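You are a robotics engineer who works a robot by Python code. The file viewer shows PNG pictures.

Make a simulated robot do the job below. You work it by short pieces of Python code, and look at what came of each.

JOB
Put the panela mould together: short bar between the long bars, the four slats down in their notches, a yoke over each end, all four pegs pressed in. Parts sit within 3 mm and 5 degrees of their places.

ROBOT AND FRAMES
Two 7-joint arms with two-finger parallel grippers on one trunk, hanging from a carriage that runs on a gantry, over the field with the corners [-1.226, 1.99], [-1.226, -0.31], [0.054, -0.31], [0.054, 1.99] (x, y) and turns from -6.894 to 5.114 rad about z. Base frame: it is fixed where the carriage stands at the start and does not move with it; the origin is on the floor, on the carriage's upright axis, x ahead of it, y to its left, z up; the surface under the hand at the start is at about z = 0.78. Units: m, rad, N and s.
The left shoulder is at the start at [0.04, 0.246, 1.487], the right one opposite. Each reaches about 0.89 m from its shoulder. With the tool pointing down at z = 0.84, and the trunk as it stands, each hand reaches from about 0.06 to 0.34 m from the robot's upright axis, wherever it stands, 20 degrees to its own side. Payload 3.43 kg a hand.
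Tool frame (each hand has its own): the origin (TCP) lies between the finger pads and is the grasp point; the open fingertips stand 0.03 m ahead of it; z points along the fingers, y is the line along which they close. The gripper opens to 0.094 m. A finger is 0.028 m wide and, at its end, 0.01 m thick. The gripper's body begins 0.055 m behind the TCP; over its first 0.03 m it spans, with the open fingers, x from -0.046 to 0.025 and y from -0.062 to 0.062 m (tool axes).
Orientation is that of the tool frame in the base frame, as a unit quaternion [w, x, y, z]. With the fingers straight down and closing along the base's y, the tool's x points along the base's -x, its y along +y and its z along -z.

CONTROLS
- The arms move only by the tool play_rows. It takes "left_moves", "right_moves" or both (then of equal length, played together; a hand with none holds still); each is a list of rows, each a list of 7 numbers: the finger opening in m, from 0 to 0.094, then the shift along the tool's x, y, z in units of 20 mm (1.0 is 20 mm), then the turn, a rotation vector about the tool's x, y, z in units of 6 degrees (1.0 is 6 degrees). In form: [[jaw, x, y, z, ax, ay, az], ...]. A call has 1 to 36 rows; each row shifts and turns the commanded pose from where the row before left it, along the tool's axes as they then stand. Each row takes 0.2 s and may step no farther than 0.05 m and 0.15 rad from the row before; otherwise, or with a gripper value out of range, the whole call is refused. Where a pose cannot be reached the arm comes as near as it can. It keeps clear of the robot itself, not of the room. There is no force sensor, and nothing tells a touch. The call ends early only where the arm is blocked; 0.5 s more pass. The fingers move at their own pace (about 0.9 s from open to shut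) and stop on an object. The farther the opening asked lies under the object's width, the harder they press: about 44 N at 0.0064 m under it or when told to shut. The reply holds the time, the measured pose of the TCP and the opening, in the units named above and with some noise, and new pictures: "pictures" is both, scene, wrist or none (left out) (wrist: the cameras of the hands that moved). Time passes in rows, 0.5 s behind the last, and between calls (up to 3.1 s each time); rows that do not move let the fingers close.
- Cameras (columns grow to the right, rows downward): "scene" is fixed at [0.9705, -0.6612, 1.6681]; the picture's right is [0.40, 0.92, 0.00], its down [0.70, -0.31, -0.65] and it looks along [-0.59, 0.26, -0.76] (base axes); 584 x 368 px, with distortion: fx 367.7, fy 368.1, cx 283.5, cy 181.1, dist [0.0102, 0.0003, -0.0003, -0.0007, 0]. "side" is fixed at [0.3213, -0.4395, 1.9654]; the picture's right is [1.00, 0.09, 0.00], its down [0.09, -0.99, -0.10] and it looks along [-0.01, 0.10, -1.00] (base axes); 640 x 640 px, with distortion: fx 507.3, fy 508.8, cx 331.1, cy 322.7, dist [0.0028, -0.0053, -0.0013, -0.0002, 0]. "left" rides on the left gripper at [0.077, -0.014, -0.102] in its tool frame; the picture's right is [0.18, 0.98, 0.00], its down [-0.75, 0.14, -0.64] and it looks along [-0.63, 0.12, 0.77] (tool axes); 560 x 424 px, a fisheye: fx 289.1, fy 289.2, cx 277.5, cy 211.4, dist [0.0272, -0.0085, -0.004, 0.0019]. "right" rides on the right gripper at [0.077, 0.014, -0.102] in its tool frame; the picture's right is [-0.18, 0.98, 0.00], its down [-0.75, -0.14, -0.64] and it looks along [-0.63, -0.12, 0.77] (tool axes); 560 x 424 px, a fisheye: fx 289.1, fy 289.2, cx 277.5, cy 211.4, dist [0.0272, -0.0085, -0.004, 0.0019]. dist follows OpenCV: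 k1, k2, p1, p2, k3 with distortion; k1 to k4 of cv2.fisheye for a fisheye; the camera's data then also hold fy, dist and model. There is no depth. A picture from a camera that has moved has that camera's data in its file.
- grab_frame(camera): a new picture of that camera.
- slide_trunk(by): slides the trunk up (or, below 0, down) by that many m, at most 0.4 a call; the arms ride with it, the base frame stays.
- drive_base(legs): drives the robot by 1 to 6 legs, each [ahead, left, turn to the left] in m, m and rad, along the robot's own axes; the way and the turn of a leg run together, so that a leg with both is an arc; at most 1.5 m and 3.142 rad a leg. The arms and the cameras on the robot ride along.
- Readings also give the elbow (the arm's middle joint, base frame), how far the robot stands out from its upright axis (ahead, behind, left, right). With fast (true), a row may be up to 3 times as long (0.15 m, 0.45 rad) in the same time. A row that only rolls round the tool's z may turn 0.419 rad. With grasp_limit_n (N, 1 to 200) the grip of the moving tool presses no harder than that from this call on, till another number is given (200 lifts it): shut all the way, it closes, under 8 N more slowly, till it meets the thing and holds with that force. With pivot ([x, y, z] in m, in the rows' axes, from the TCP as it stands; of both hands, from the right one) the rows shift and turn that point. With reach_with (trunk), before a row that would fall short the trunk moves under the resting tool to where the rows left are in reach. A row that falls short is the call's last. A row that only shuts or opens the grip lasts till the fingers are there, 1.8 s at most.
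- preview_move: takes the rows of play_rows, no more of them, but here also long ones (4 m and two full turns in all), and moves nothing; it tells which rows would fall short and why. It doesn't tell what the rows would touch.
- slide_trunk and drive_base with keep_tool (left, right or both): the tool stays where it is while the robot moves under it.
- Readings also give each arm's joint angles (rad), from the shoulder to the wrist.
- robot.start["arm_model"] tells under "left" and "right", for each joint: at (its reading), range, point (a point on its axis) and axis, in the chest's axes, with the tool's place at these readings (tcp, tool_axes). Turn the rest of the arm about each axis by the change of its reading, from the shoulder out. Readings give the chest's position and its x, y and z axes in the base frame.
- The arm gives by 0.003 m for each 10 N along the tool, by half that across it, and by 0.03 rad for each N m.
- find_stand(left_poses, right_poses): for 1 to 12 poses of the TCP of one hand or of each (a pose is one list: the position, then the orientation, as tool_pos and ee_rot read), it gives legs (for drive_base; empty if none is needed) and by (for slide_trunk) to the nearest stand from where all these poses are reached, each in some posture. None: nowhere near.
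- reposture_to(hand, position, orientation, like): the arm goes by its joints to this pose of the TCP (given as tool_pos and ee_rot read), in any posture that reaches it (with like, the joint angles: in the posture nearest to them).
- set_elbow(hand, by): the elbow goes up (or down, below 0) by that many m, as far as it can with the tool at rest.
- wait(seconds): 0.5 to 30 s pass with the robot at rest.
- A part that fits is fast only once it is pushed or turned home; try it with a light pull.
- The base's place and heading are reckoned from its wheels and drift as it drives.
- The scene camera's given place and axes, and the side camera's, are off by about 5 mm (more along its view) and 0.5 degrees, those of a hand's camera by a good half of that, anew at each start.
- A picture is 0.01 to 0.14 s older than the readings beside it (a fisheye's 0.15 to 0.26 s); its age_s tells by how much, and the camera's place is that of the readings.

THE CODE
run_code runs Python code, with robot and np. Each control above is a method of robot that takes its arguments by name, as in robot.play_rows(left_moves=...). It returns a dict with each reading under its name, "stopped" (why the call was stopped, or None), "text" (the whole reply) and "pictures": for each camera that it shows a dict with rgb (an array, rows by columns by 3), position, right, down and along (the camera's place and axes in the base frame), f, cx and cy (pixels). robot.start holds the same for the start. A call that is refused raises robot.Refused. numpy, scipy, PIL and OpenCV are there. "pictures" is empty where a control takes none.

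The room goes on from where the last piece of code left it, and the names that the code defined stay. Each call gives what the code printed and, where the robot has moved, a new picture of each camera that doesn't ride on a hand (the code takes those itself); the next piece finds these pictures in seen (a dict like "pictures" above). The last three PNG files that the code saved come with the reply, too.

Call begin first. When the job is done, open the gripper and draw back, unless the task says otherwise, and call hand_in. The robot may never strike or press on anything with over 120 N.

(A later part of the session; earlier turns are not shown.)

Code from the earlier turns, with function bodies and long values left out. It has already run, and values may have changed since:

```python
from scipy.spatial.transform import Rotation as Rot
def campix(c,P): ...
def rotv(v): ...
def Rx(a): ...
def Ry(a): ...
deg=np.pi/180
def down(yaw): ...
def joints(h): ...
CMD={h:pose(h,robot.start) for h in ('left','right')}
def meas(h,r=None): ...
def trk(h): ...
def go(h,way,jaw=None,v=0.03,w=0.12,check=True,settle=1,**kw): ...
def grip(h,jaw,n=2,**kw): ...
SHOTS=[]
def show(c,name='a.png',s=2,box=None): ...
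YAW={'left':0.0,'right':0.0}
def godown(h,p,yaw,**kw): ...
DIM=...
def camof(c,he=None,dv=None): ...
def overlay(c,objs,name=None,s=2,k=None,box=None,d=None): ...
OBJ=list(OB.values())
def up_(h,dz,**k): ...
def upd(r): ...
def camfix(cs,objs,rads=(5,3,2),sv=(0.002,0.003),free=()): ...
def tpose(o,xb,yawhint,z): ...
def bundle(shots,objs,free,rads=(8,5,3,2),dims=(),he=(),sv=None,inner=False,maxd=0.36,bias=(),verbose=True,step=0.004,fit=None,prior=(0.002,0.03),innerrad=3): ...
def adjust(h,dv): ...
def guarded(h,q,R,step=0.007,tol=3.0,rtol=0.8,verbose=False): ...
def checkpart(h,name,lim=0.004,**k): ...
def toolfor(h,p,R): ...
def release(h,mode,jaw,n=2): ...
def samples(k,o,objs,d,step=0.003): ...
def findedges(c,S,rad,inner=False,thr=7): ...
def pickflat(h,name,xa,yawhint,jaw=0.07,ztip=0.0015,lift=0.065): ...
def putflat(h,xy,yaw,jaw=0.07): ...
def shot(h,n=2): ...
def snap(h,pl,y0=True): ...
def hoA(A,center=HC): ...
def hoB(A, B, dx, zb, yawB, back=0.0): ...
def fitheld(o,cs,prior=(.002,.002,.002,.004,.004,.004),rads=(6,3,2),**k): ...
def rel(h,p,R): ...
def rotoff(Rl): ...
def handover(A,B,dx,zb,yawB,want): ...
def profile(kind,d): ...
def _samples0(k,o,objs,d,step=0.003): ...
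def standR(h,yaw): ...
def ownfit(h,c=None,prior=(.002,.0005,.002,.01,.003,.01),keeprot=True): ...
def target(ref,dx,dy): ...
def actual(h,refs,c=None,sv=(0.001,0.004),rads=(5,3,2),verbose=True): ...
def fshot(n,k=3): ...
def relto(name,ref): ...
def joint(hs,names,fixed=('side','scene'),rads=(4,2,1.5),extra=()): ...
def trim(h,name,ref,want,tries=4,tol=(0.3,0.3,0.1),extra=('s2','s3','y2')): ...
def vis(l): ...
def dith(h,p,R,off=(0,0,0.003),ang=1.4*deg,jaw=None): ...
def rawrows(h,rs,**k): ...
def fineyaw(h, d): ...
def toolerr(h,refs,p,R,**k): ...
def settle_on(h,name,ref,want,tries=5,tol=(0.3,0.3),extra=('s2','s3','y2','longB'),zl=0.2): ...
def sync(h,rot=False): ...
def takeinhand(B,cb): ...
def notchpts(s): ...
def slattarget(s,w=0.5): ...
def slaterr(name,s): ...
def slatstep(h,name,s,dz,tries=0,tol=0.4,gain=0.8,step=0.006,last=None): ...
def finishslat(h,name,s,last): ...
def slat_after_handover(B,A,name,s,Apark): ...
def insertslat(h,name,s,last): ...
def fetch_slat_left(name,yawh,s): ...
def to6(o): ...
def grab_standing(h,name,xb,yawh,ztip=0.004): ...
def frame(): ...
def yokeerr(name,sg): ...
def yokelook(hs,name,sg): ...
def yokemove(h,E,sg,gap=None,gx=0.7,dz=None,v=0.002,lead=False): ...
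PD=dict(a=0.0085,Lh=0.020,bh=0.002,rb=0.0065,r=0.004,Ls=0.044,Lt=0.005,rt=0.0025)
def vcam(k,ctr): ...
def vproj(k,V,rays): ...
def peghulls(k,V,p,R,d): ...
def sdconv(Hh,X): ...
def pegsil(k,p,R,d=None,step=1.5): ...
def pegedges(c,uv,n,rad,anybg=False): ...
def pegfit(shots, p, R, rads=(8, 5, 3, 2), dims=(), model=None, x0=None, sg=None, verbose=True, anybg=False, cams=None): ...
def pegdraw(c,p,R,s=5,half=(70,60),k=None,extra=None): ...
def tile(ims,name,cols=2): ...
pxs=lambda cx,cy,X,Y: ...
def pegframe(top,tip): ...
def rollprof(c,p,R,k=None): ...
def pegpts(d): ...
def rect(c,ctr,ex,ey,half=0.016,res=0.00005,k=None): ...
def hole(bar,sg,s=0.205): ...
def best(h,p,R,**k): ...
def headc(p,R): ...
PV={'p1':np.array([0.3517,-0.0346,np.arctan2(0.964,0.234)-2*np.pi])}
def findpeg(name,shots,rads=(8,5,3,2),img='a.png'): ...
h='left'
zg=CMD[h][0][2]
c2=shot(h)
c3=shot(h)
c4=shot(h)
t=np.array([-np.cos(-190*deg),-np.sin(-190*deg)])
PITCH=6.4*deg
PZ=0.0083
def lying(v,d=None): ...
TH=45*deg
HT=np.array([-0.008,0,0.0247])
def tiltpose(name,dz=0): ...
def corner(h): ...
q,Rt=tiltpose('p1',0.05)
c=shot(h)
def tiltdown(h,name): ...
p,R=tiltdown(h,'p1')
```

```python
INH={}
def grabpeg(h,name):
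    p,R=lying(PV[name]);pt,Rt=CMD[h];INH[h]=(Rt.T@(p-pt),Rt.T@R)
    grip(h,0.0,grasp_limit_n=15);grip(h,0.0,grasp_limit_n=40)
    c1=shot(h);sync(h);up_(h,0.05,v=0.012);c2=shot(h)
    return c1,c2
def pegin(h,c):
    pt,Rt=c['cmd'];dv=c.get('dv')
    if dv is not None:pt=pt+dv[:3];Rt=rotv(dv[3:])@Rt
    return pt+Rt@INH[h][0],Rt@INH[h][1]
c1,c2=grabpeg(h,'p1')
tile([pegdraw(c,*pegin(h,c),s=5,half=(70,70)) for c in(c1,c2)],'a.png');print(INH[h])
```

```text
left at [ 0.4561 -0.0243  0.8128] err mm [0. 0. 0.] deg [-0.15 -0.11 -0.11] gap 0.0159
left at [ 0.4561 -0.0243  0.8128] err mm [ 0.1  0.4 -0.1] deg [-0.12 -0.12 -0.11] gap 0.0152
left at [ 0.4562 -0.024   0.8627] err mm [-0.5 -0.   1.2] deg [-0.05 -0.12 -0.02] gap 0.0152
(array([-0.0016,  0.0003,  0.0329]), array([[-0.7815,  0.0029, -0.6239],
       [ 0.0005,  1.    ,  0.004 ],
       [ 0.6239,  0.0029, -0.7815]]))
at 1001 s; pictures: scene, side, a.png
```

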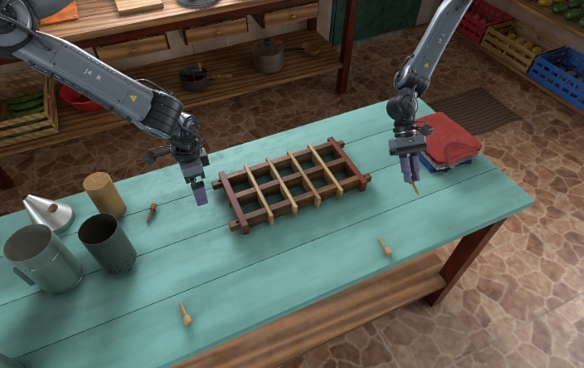

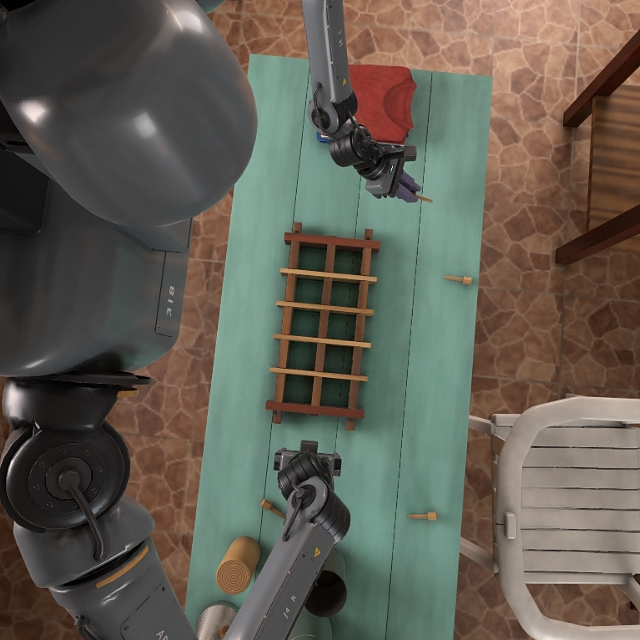

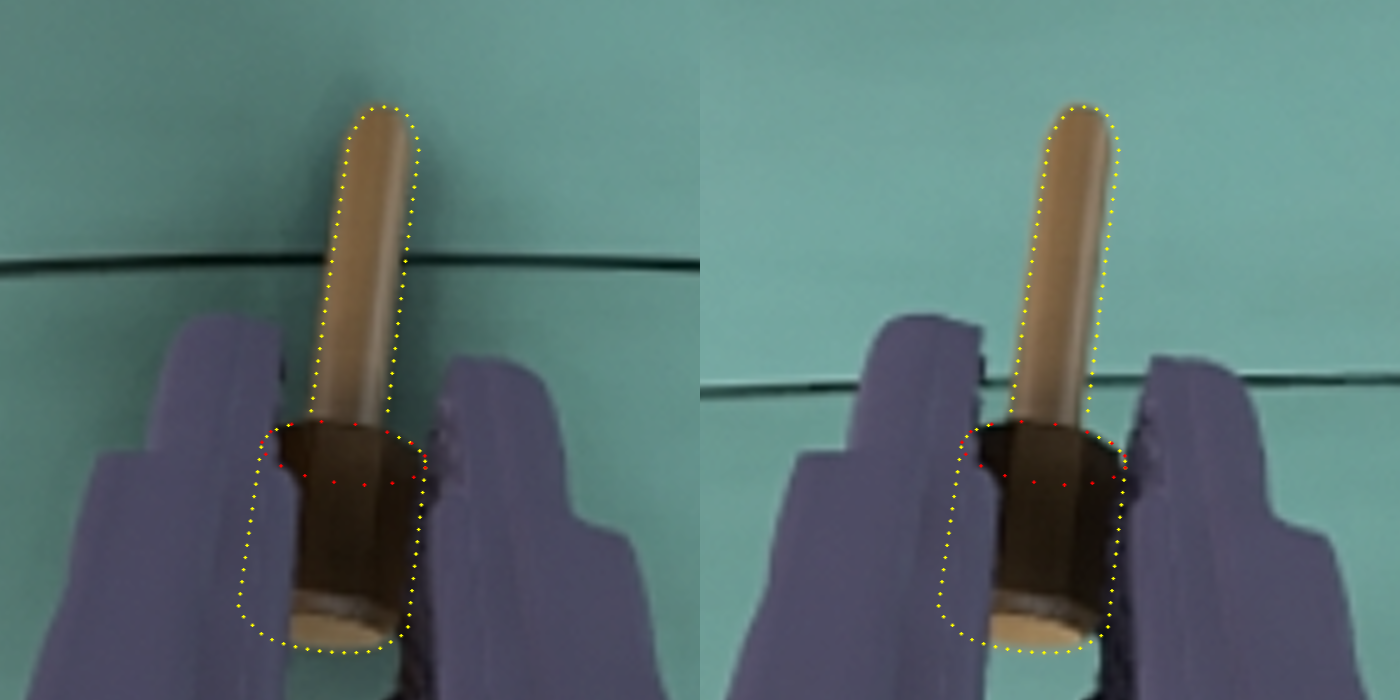

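```python
def inhandfit(h,c,sg=(.001,.001,.001,.005,.005,.005),rads=(3,2),anybg=False):
    c.pop('dv',None);pt,Rt=c['cmd'];p0,R0=INH[h];Hc=p0+R0[:,2]*0.0095
    def model(x,d):
        Rr=rotv(x[3:]);return pt+Rt@(Hc+x[:3]+Rr@(p0-Hc)),Rt@Rr@R0
    p,R,x=pegfit([c],None,None,rads=rads,model=model,x0=np.zeros(6),sg=np.array(sg),verbose=False,anybg=anybg)
    print('  in hand change mm',np.round(x[:3]*1000,2),'deg',np.round(x[3:]/deg,2));return Rt.T@(p-pt),Rt.T@R
cpre=SHOTS[c1['id']-1]
INH[h]=inhandfit(h,cpre,sg=(.001,.001,.001,.01,.003,.01))
INH[h]=inhandfit(h,c2,sg=(.0003,.001,.0003,.02,.005,.02))
print(INH[h])
HS=0.2055
def inspose(h,bar,sg,ztip,inh=None):
    ip,iR=inh or INH[h];q,ex,ey=hole(bar,sg,HS);fy=np.arctan2(ey[1],ey[0])-np.pi/2
    R=down(-sg*np.pi/2+fy)@Ry(-38.6*deg);z=R@iR[:,2];ax=np.cross(z,[0,0,1]);R=rotv(ax/np.linalg.norm(ax)*np.arcsin(np.linalg.norm(ax)))@R
    return np.r_[q[:2],ztip+PD['Ls']]-R@ip,R
q,Rt=inspose(h,'longA',1,0.845);print(q)
yw=PV['p1'][2]
go(h,(np.array([0.42,-0.05,0.95]),down(yw)));YAW[h]=yw
godown(h,[0.27,-0.09,0.96],-90*deg)
go(h,[(q+[0,0,0.02],Rt),(q,Rt)],v=0.02);shot(h,1);sync(h);print(joints(h))
ENDL=['longA','longB','short','y1','y2','s3','s1']
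c,pt,Rtt=actual(h,ENDL);overlay(c,OBJ,'b.png');tile([pegdraw(c,*pegin(h,c),s=5,half=(100,90),extra=hole('longA',1,HS)[0])],'a.png',cols=1)
def tiperr(p,R,bar,sg):
    q,ex,ey=hole(bar,sg,HS);t=p-R[:,2]*PD['Ls'];e=t-q
    print('  tip err x %.2f out %.2f  z %.4f | lean x %.2f out %.2f deg'%(e@ex*1000,sg*e@ey*1000,t[2],R[:,2]@ex/deg,sg*R[:,2]@ey/deg));return np.r_[e[:2],0]
tiperr(*pegin(h,c),'longA',1)
```

```text
in hand change mm [-0.4   0.07  0.59] deg [ 0.02  0.03 -0.02]
  in hand change mm [ 0.22 -0.4   0.04] deg [ 0.13  0.1  -0.1 ]
(array([-0.0018, -0.0001,  0.0335]), array([[-0.7801,  0.0049, -0.6256],
       [ 0.0005,  1.    ,  0.0073],
       [ 0.6256,  0.0054, -0.7801]]))
[ 0.2176 -0.109   0.9132]
left at [ 0.42 -0.05  0.95] err mm [0.5 0.9 0.4] deg [-0.03 -0.01  0.16] gap 0.0151
left at [ 0.27 -0.09  0.96] err mm [ 1.4  0.  -0.3] deg [-0.13  0.07  0.17] gap 0.0151
left at [ 0.2176 -0.109   0.9132] err mm [ 0.7 -0.8 -1. ] deg [-0.15 -0.1  -0.03] gap 0.0151
[ 0.511  1.183 -1.758  1.981 -0.209 -0.073  0.281]
  n 1173 med 0.194 in.5 0.78
  dv [-0.33  0.23  0.38] [-0.18 -0.19 -0.  ]
  tip err x 0.18 out -0.53  z 0.8449 | lean x -0.19 out 0.18 deg
at 1009 s; pictures: scene, side, b.png, a.png
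```

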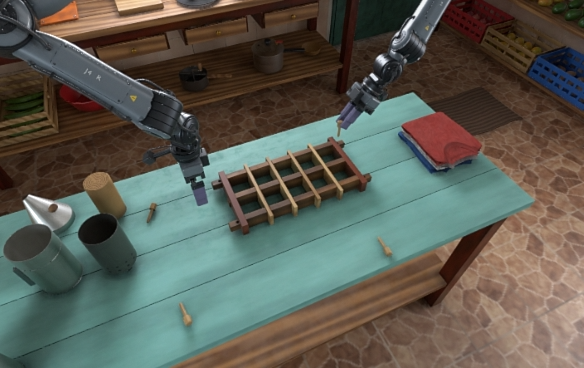

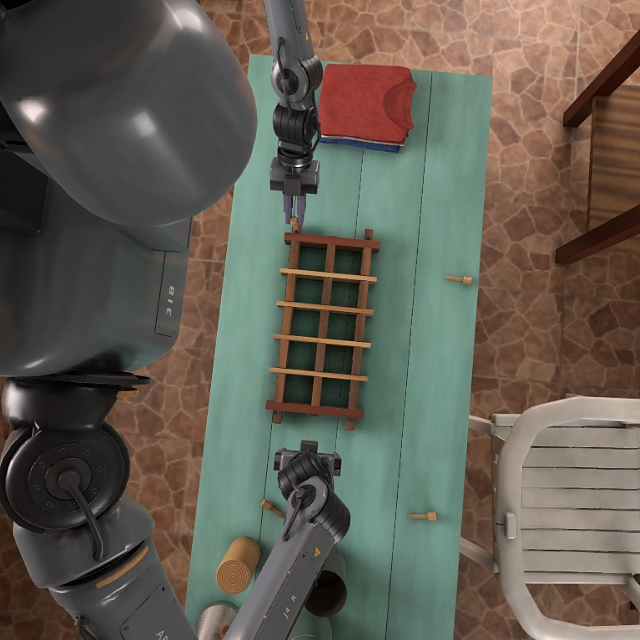

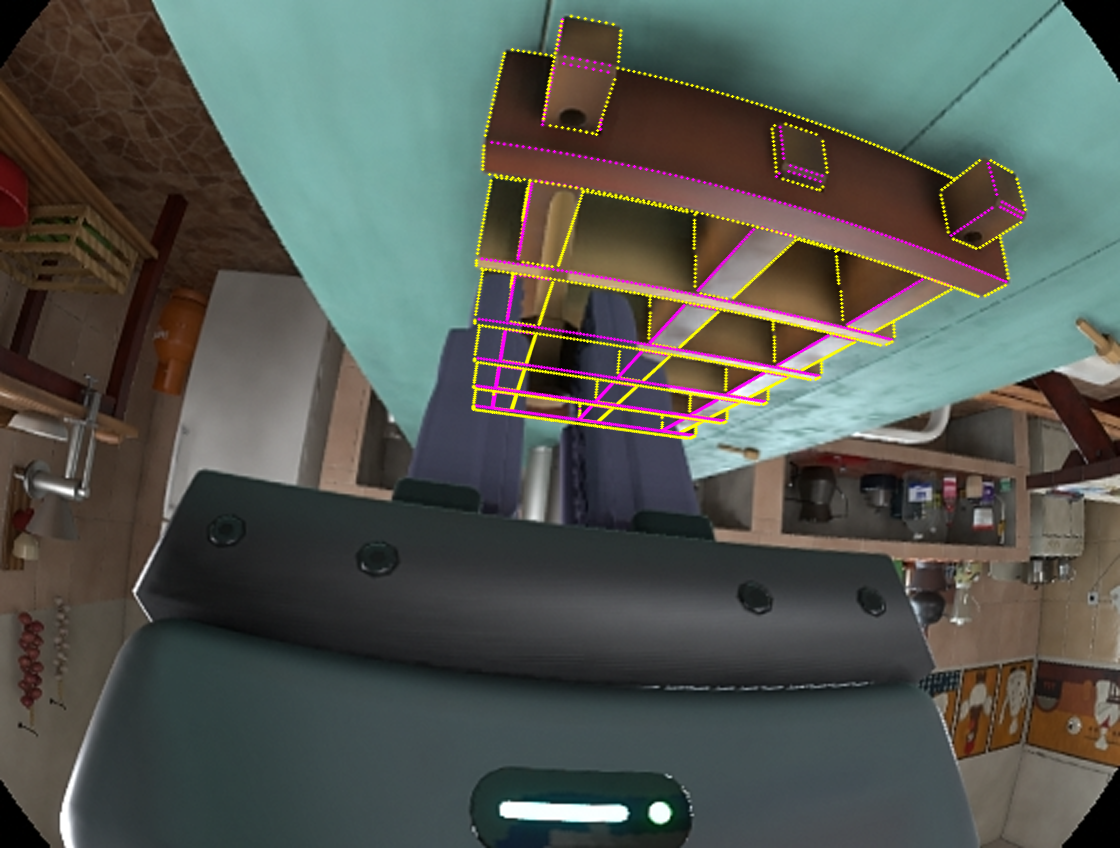

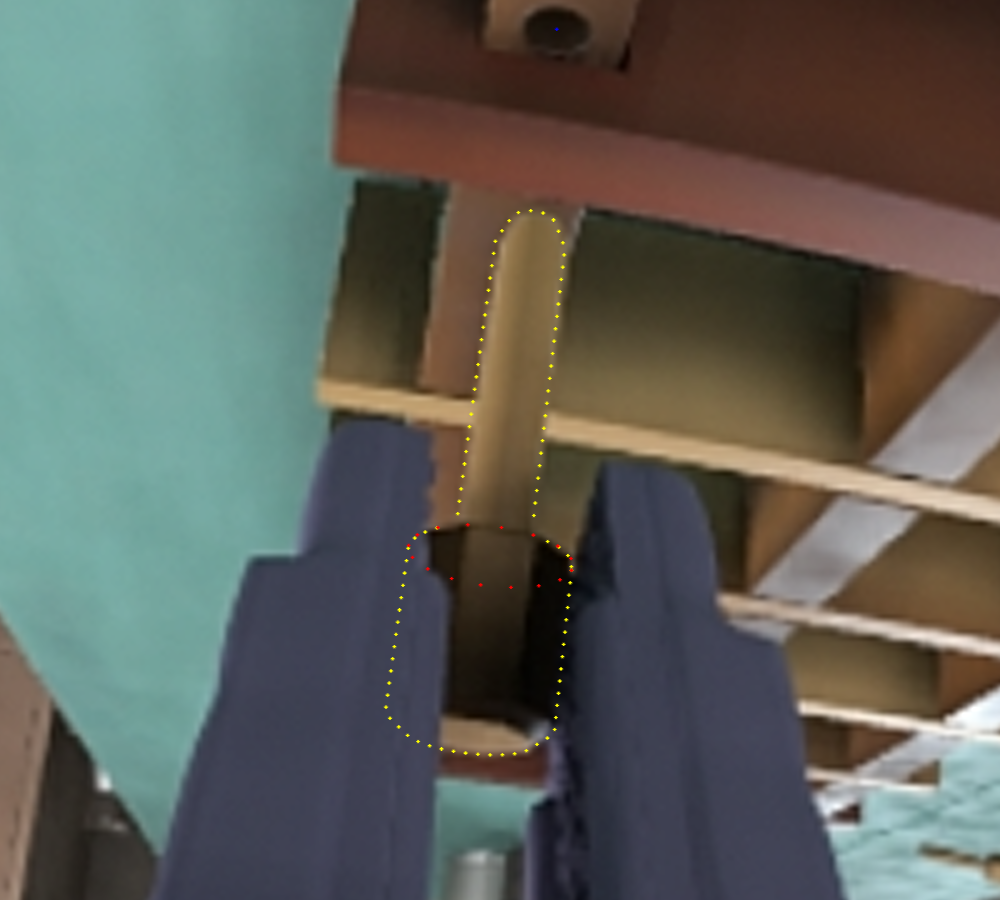

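```python
def predpix(h,p,R,P):
    c=dict([x for x in SHOTS if x['h']==h][-1]);c['cmd']=(np.array(p,float),R);c.pop('tool',None);return campix(camof(c),P)
Rv=Rx(25*deg)@down(90*deg);pv=np.array([0.41,-0.255,0.915])
print(predpix('right',pv,Rv,[[0.2176,-0.131,0.845],[0.2176,-0.131,0.89]]),best('right',pv,Rv))
sync('right')
go('right',[(np.array([0.36,-0.45,0.95]),down(90*deg)),(pv,Rv)],jaw=0.01);YAW['right']=90*deg
shot('right',1);sync('right')
cr,_,_=actual('right',ENDL);overlay(cr,OBJ,'b.png')
cl,pt,Rtt=actual('left',ENDL);pp,pR=pegin('left',cl);tiperr(pp,pR,'longA',1)
tile([pegdraw(cr,pp,pR,s=8,half=(55,55))],'a.png',cols=1)
```

```text
[[475.6248 168.5468]
 [491.3218 208.2307]] 0.63 [ 0.8  0.3 -1.5  1.5 -0.8 -0.4  0.8] | 0.44 [ 0.4  0.2 -1.   1.4 -1.  -0.7  0.4]
right at [ 0.41  -0.255  0.915] err mm [-0.2 -0.9 -1.9] deg [-0.06 -0.18  0.25] gap 0.0102
  n 1108 med 0.228 in.5 0.83
  dv [-0.17  0.44 -0.39] [ 0.02 -0.05  0.25]
  n 1154 med 0.195 in.5 0.77
  dv [-0.19  0.56  0.36] [-0.15 -0.19 -0.01]
  tip err x 0.31 out -0.16  z 0.8449 | lean x -0.19 out 0.15 deg
at 1013 s; pictures: scene, side, b.png, a.png
```

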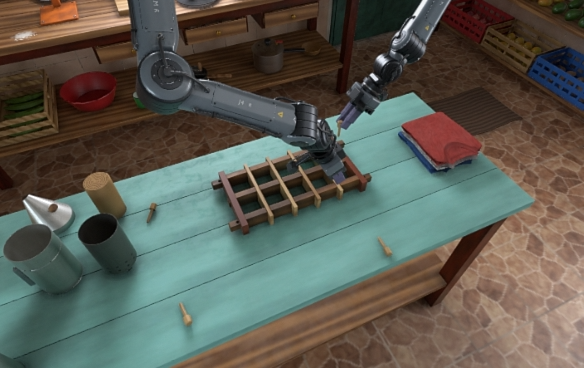

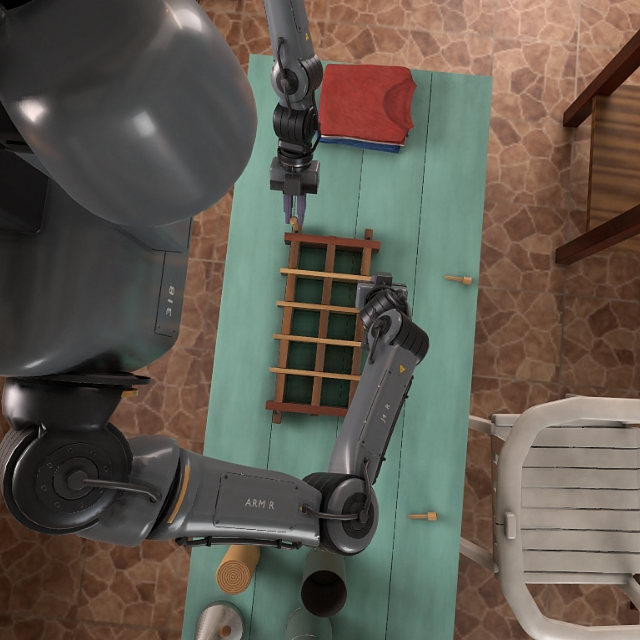

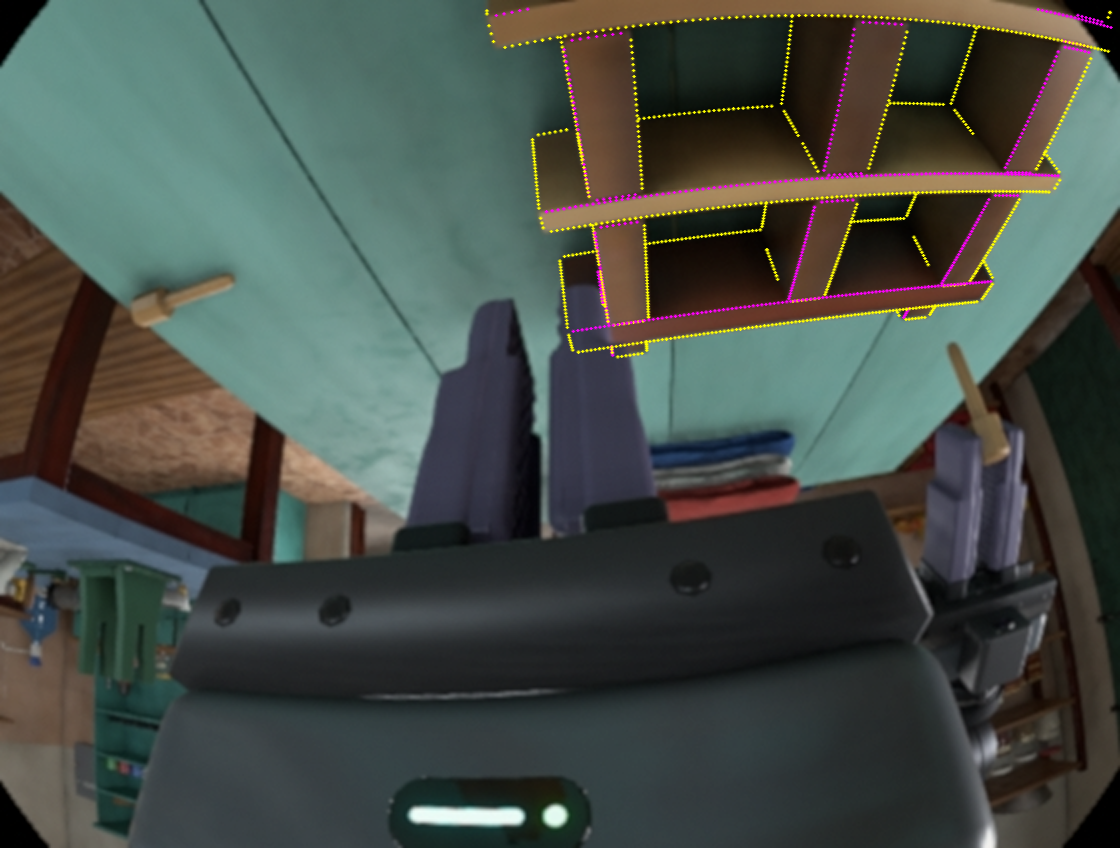

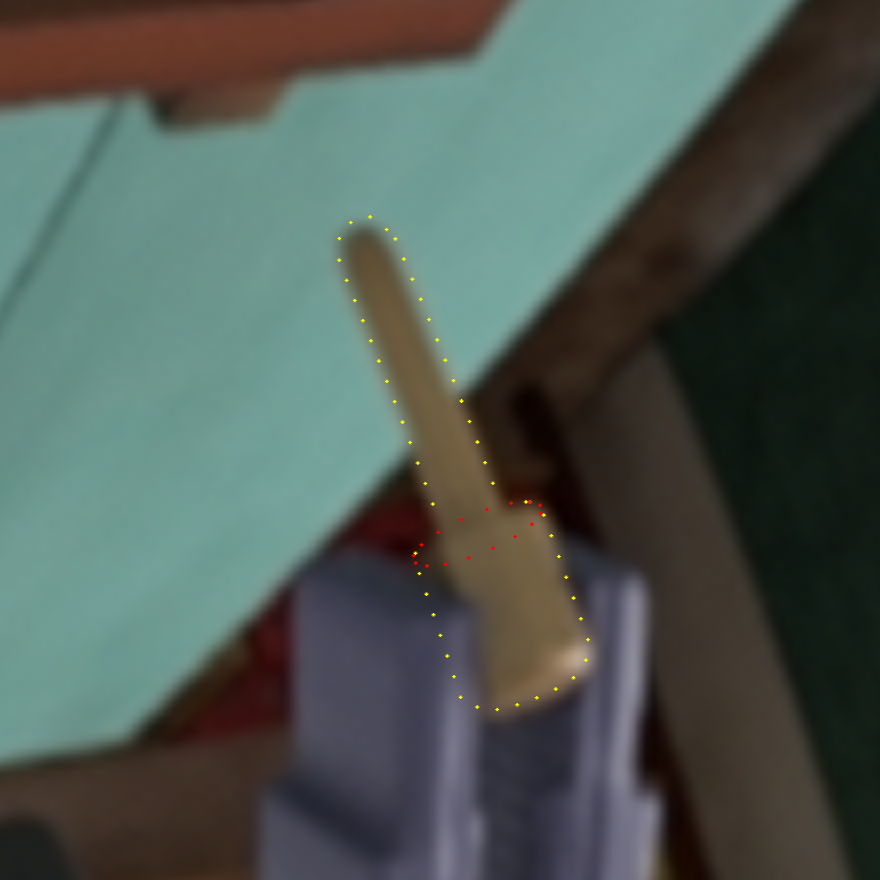

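```python
def fuse(h,ch,ck,co,sg=(.0007,.0007,.0007,.015,.015,.015)):
    # ch: own picture on teal; ck: own picture now (with dv); co: other camera (with dv)
    pt,Rt=ck['cmd'];dv=ck['dv'];pt=pt+dv[:3];Rt=rotv(dv[3:])@Rt;p0,R0=INH[h];Hc=p0+R0[:,2]*0.0095
    def model(x,d):
        Rr=rotv(x[3:]);return pt+Rt@(Hc+x[:3]+Rr@(p0-Hc)),Rt@Rr@R0
    p,R,x=pegfit([ch,co],None,None,rads=(3,2),model=model,x0=np.zeros(6),sg=np.array(sg),verbose=False,cams=[camof(ck,dv=dv),camof(co,dv=co['dv'])])
    print('  in hand change mm',np.round(x[:3]*1000,2),'deg',np.round(x[3:]/deg,2));return (Rt.T@(p-pt),Rt.T@R),p,R
inh,pp,pR=fuse('left',c2,cl,cr);tiperr(pp,pR,'longA',1)
tile([pegdraw(cr,pp,pR,s=8,half=(45,45)),pegdraw(cl,pp,pR,s=4,half=(90,90))],'a.png')
INH['left']=inh
def aim(h,bar,sg,ztip,refs,n=3,tol=0.0005,out=0.0):
    for i in range(n+1):
        c,pt,Rt=actual(h,refs,verbose=False);adjust(h,np.r_[c['dv'][:3],0,0,0]) if 0 else None
        p,R=pegin(h,c);e=tiperr(p,R,bar,sg);e[1]-=sg*out;dz=ztip-(p-R[:,2]*PD['Ls'])[2]
        if (np.linalg.norm(e)<tol and abs(dz)<0.0015) or i==n:return c,e
        tgt=CMD[h][0]-e+[0,0,dz]
        if abs(dz)<0.002:go(h,[(CMD[h][0]+[0,0,0.003]-e,CMD[h][1]),(tgt,CMD[h][1])],v=0.01,quiet=True,check=False)
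        else:guarded(h,tgt,CMD[h][1],step=0.02)
q,Rt=inspose('left','longA',1,0.845);print('turn',np.round(Rot.from_matrix(Rt@CMD['left'][1].T).as_rotvec()/deg,2))
c,e=aim('left','longA',1,0.829,ENDL)
```

```text
in hand change mm [ 0.24 -0.07 -0.38] deg [-0.03  0.04  0.05]
  tip err x 0.29 out 0.29  z 0.8450 | lean x -0.25 out 0.11 deg
turn [-0.04  0.06 -0.  ]
  tip err x 0.30 out 0.34  z 0.8451 | lean x -0.23 out 0.15 deg
left guarded to [ 0.2176 -0.1098  0.8966] err [ 0.84 -0.28  0.41 -0.12 -0.1   0.  ]
  tip err x -0.23 out -0.67  z 0.8291 | lean x -0.21 out 0.08 deg
  tip err x 0.44 out 0.62  z 0.8280 | lean x -0.25 out 0.08 deg
  tip err x 0.01 out 0.13  z 0.8297 | lean x -0.24 out 0.08 deg
at 1017 s; pictures: scene, side, a.png
```

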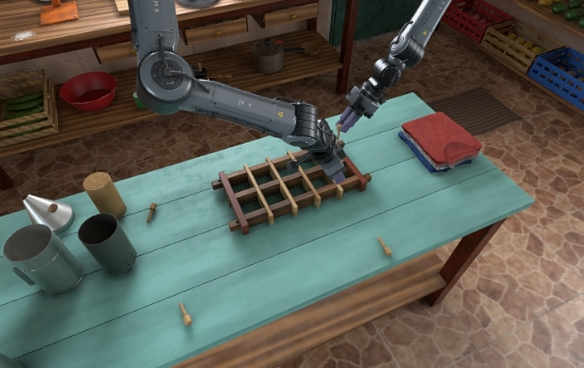

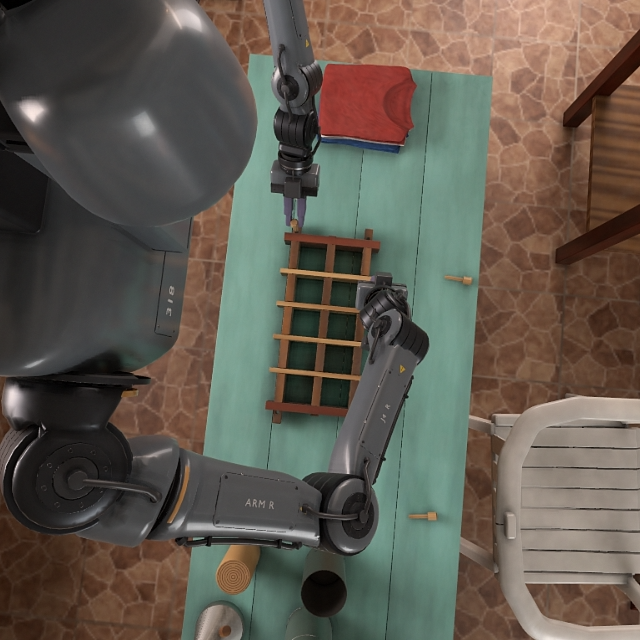

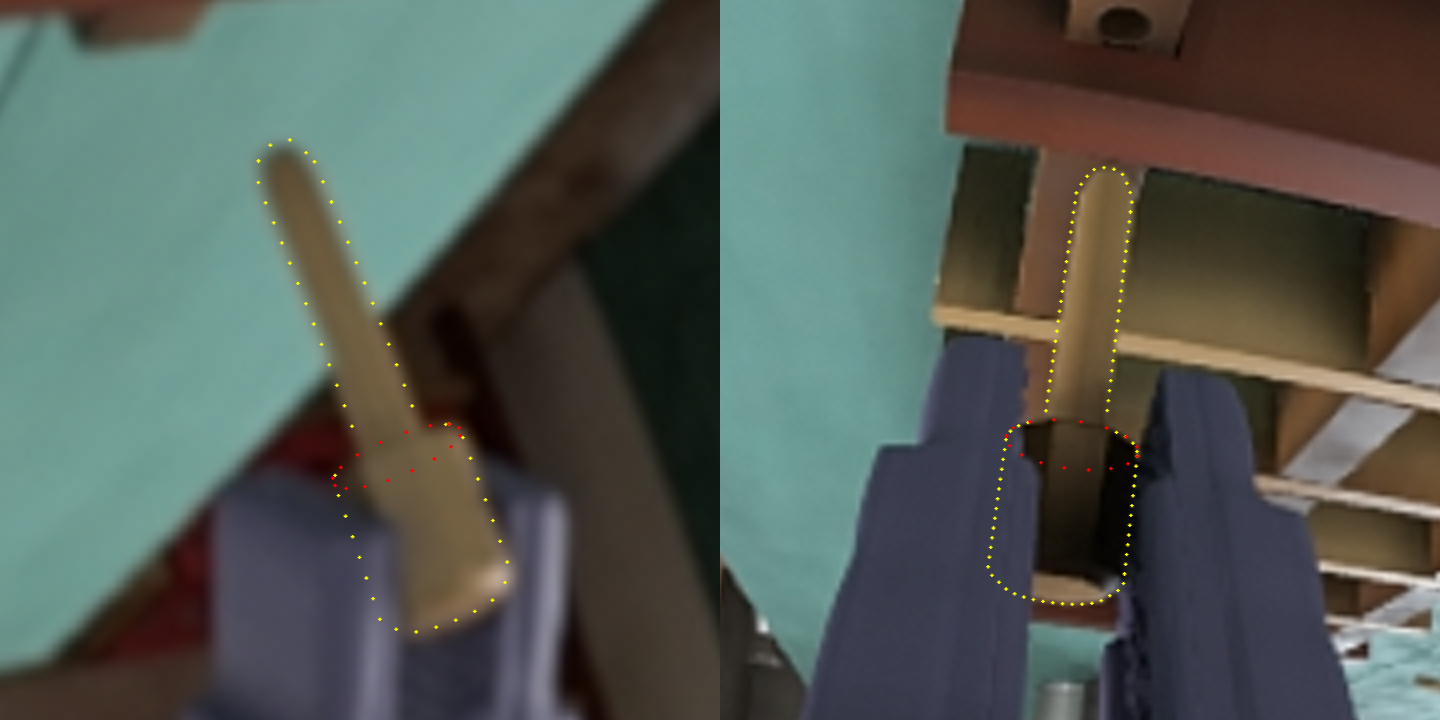

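```python
h='left';sync(h);ims=[]
def lower(h,bar,sg,ztip,refs,c,corr=True,tol=3.0):
    p,R=pegin(h,c);q,ex,ey=hole(bar,sg,HS);t=p-R[:,2]*PD['Ls'];e=t-q
    guarded(h,CMD[h][0]+np.r_[-e[:2]*corr,ztip-t[2]],CMD[h][1],step=0.013,tol=tol)
    c,_,_=actual(h,refs,verbose=False);print('  trk',np.round(trk(h),2));tiperr(*pegin(h,c),bar,sg);return c
c,_,_=actual(h,ENDL,verbose=False)
c=lower(h,'longA',1,0.8172,ENDL,c);ims.append(pegdraw(c,*pegin(h,c),s=5,half=(70,80),extra=hole('longA',1,HS)[0]))
p,R=pegin(h,c);e=tiperr(p,R,'longA',1)
if np.linalg.norm(e)<0.0012:
    c=lower(h,'longA',1,0.807,ENDL,c);ims.append(pegdraw(c,*pegin(h,c),s=5,half=(70,80)))
tile(ims,'a.png');overlay(c,OBJ,'b.png',s=3,box=(200,0,560,200))
```

```text
left guarded to [ 0.2179 -0.11    0.8848] err [-1.09  0.03 -0.2  -0.07 -0.07 -0.04]
  trk [-0.23  0.41 -0.51 -0.06 -0.09 -0.01]
  tip err x 0.19 out -0.36  z 0.8171 | lean x -0.28 out 0.10 deg
  tip err x 0.19 out -0.36  z 0.8171 | lean x -0.28 out 0.10 deg
left guarded to [ 0.2178 -0.1096  0.8746] err [-0.82 -0.26 -0.12 -0.13 -0.06 -0.01]
  trk [-0.82 -0.3  -0.08 -0.13 -0.06 -0.01]
  tip err x -0.43 out 0.02  z 0.8069 | lean x -0.17 out 0.08 deg
at 1019 s; pictures: scene, side, a.png, b.png
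```

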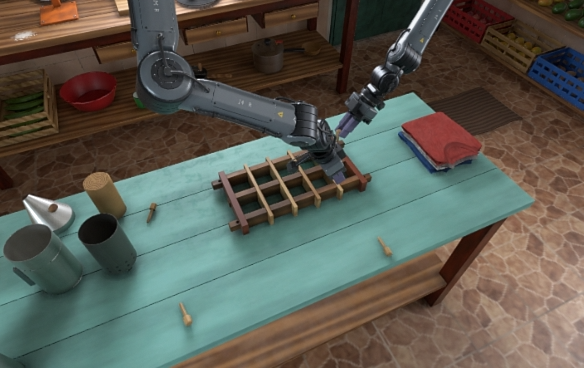

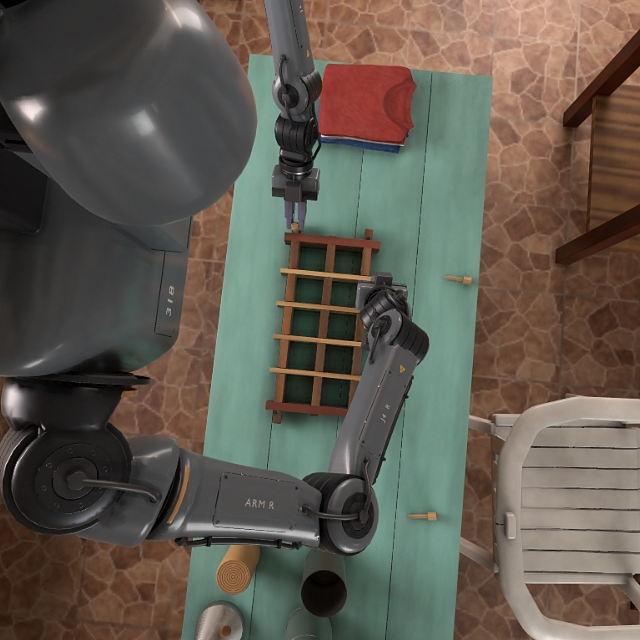

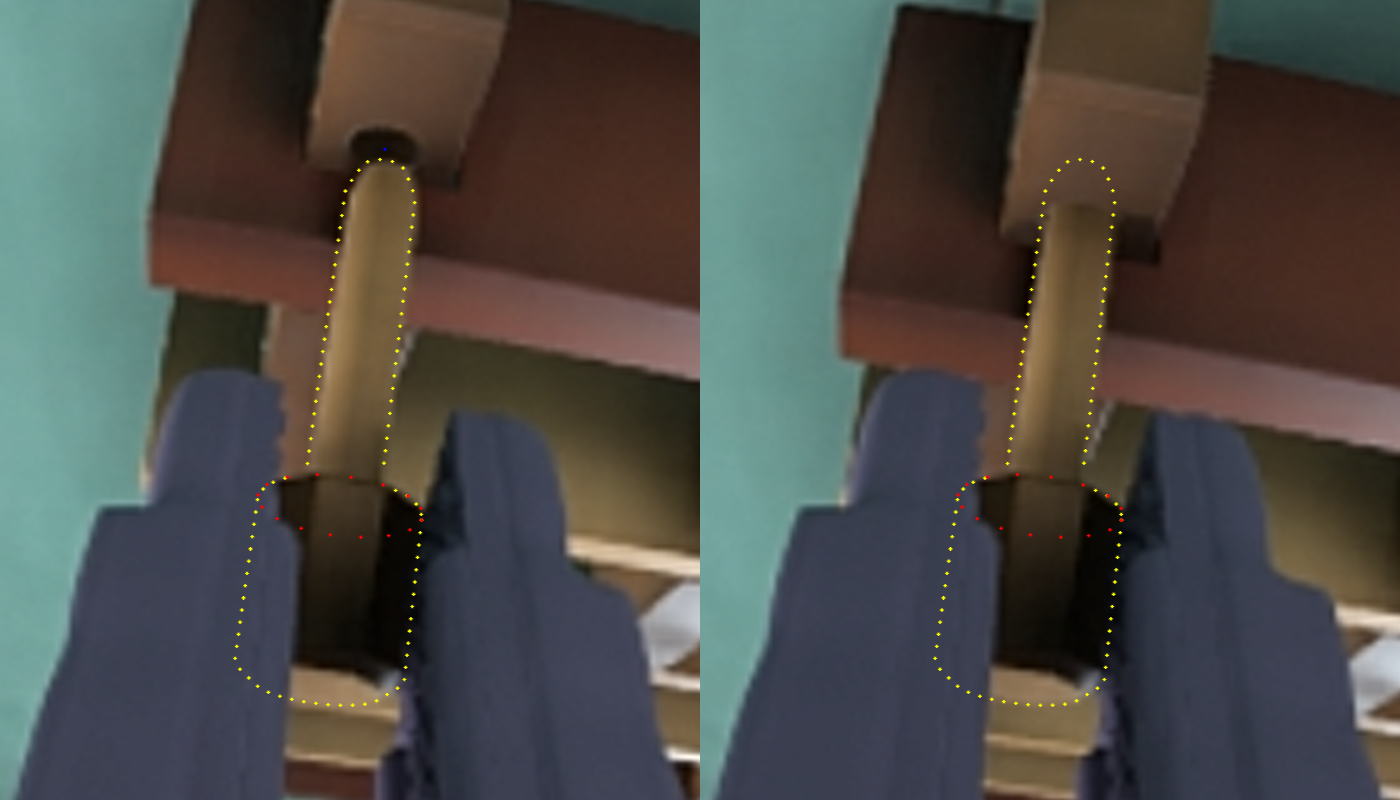

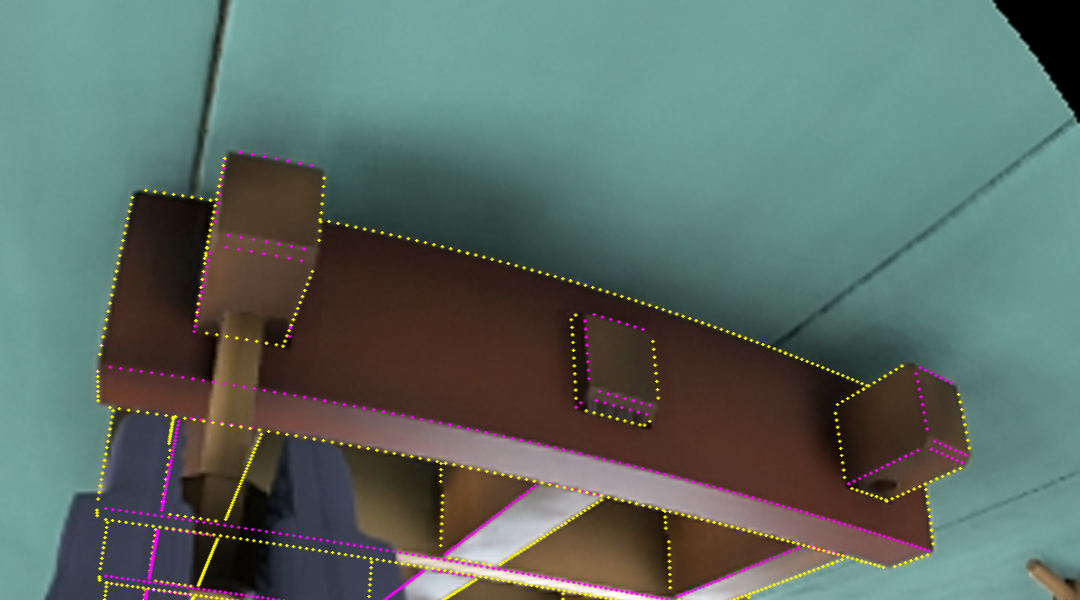

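```python
def push(h,bar,sg,refs,c,zs,maxlag=0.0025):
    ims=[]
    p,R=pegin(h,c);zt0=(p-R[:,2]*PD['Ls'])[2];off=CMD[h][0][2]-zt0
    for z in zs:
        p,R=pegin(h,c);q,ex,ey=hole(bar,sg,HS);e=p-R[:,2]*PD['Ls']-q
        xy=CMD[h][0][:2]-e[:2]*0.7
        go(h,(np.r_[xy,z+off],CMD[h][1]),v=0.0035,check=False,quiet=True,settle=0)
        c,_,_=actual(h,refs,verbose=False);p,R=pegin(h,c);zt=(p-R[:,2]*PD['Ls'])[2]
        print('aim %.4f lag %.1f trk'%(z,(zt-z)*1000),np.round(trk(h),2),'gap',c['jaw'],end='');tiperr(p,R,bar,sg);ims.append(pegdraw(c,p,R,s=4,half=(60,75)))
        if zt-z>maxlag:break
    tile(ims,'a.png',cols=min(4,len(ims)));return c
c=push(h,'longA',1,ENDL,c,[0.800,0.794,0.789,0.785])
```

```text
aim 0.8000 lag 0.5 trk [-1.08  0.12 -0.37 -0.04  0.01 -0.03] gap 0.0151  tip err x 0.30 out -0.38  z 0.8005 | lean x -0.22 out 0.07 deg
aim 0.7940 lag 0.8 trk [ 0.46 -0.1   0.59 -0.1  -0.03  0.01] gap 0.0151  tip err x 0.36 out -0.18  z 0.7948 | lean x -0.22 out 0.12 deg
aim 0.7890 lag 0.7 trk [-0.97  0.25 -0.1  -0.13 -0.16  0.06] gap 0.0151  tip err x -0.15 out 0.26  z 0.7897 | lean x -0.23 out 0.12 deg
aim 0.7850 lag 0.6 trk [-0.99  0.54  0.31 -0.08 -0.1   0.01] gap 0.0151  tip err x -0.07 out 0.20  z 0.7856 | lean x -0.21 out 0.17 deg
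at 1025 s; pictures: scene, side, a.png
```

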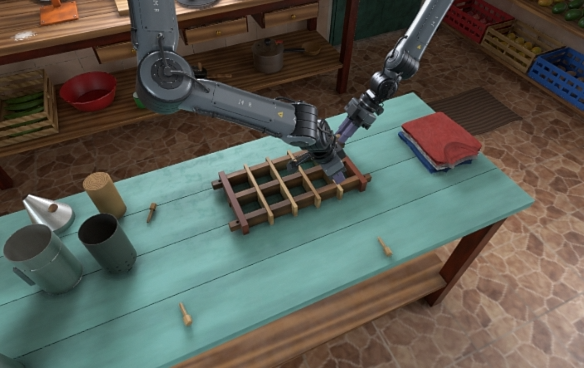

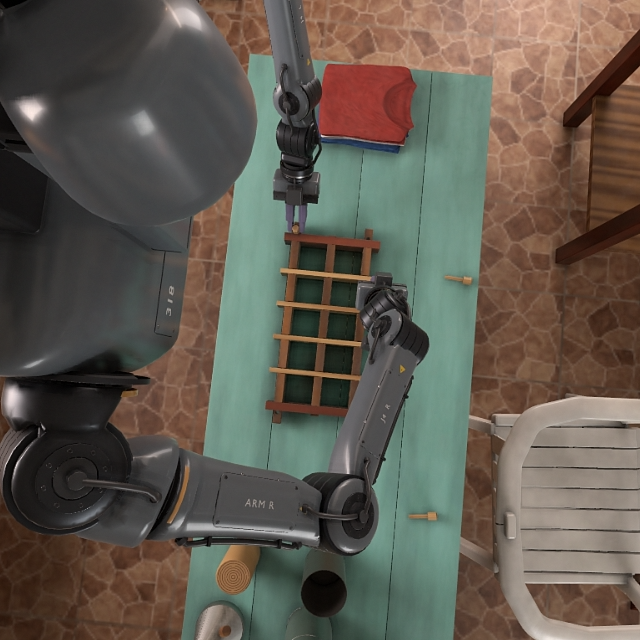

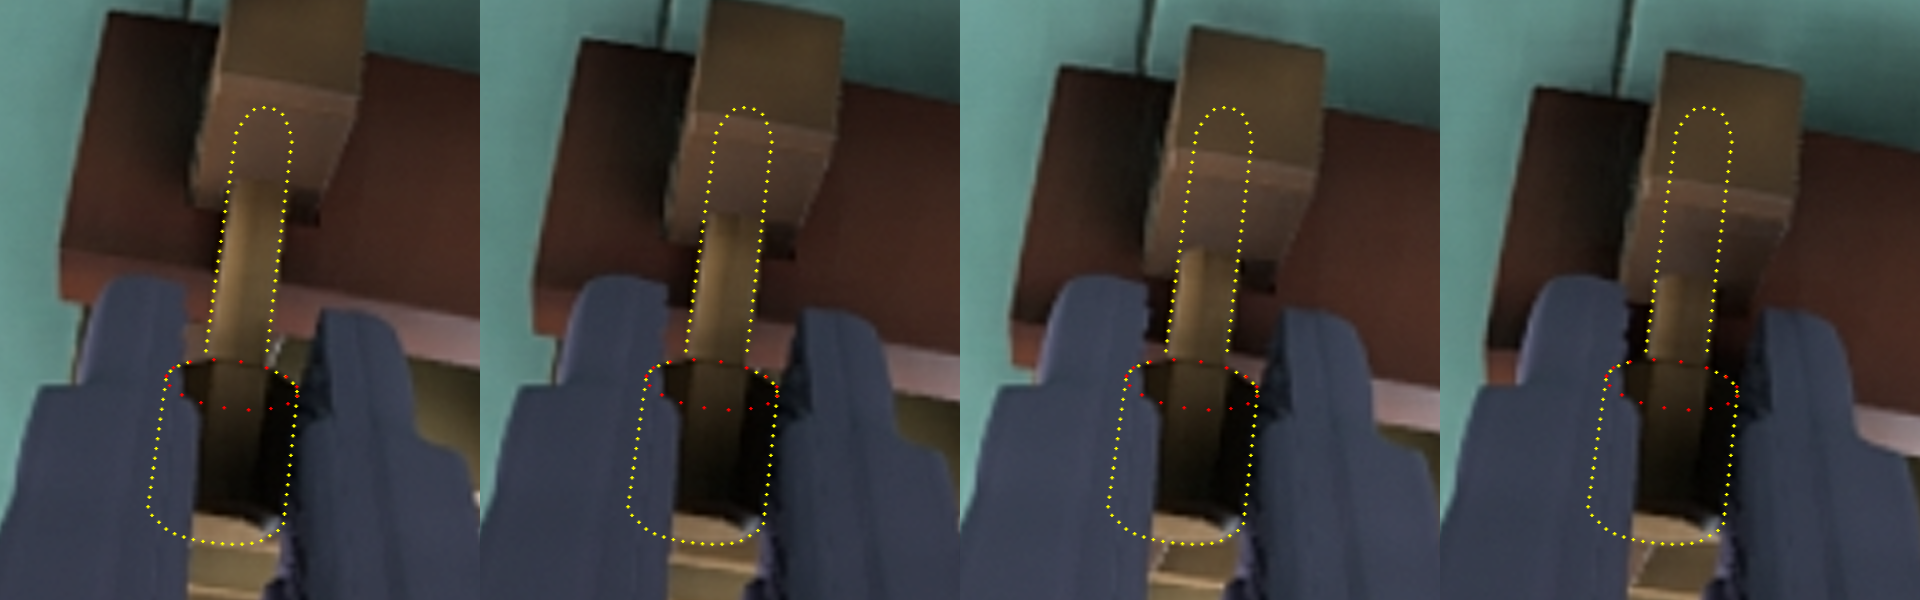

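```python
c=push(h,'longA',1,ENDL,c,[0.7830,0.7810,0.779,0.777],maxlag=0.0035)
cr,_,_=actual('right',ENDL,verbose=False);tile([pegdraw(cr,*pegin(h,c),s=8,half=(55,55))],'b.png',cols=1)
```

```text
aim 0.7830 lag 1.0 trk [-1.13  0.21  0.95 -0.2   0.03 -0.04] gap 0.0151  tip err x 0.07 out -0.15  z 0.7840 | lean x -0.12 out 0.18 deg
left at [ 0.2177 -0.1094  0.8482] err mm [ 0.3 -0.   3.1] deg [-0.34  0.12 -0.02] gap 0.0151
aim 0.7810 lag 2.8 trk [ 0.14  0.18  3.33 -0.35  0.09 -0.06] gap 0.0151  tip err x 0.09 out -0.37  z 0.7838 | lean x -0.08 out 0.35 deg
left at [ 0.2177 -0.1092  0.8462] err mm [-0.5 -0.1  4.9] deg [-0.58 -0.01 -0.03] gap 0.0151
aim 0.7790 lag -0.4 trk [-0.43  0.63  4.73 -0.53 -0.01 -0.  ] gap 0.0151  tip err x 0.18 out 0.14  z 0.7786 | lean x -0.33 out 0.02 deg
left at [ 0.2175 -0.1093  0.8442] err mm [-0.   0.8  7.1] deg [-0.78  0.08 -0.1 ] gap 0.0151
aim 0.7770 lag 0.1 trk [-0.09  0.7   7.   -0.82  0.08 -0.16] gap 0.0151  tip err x 0.13 out 0.08  z 0.7771 | lean x -0.23 out -0.14 deg
at 1029 s; pictures: scene, side, a.png, b.png
```

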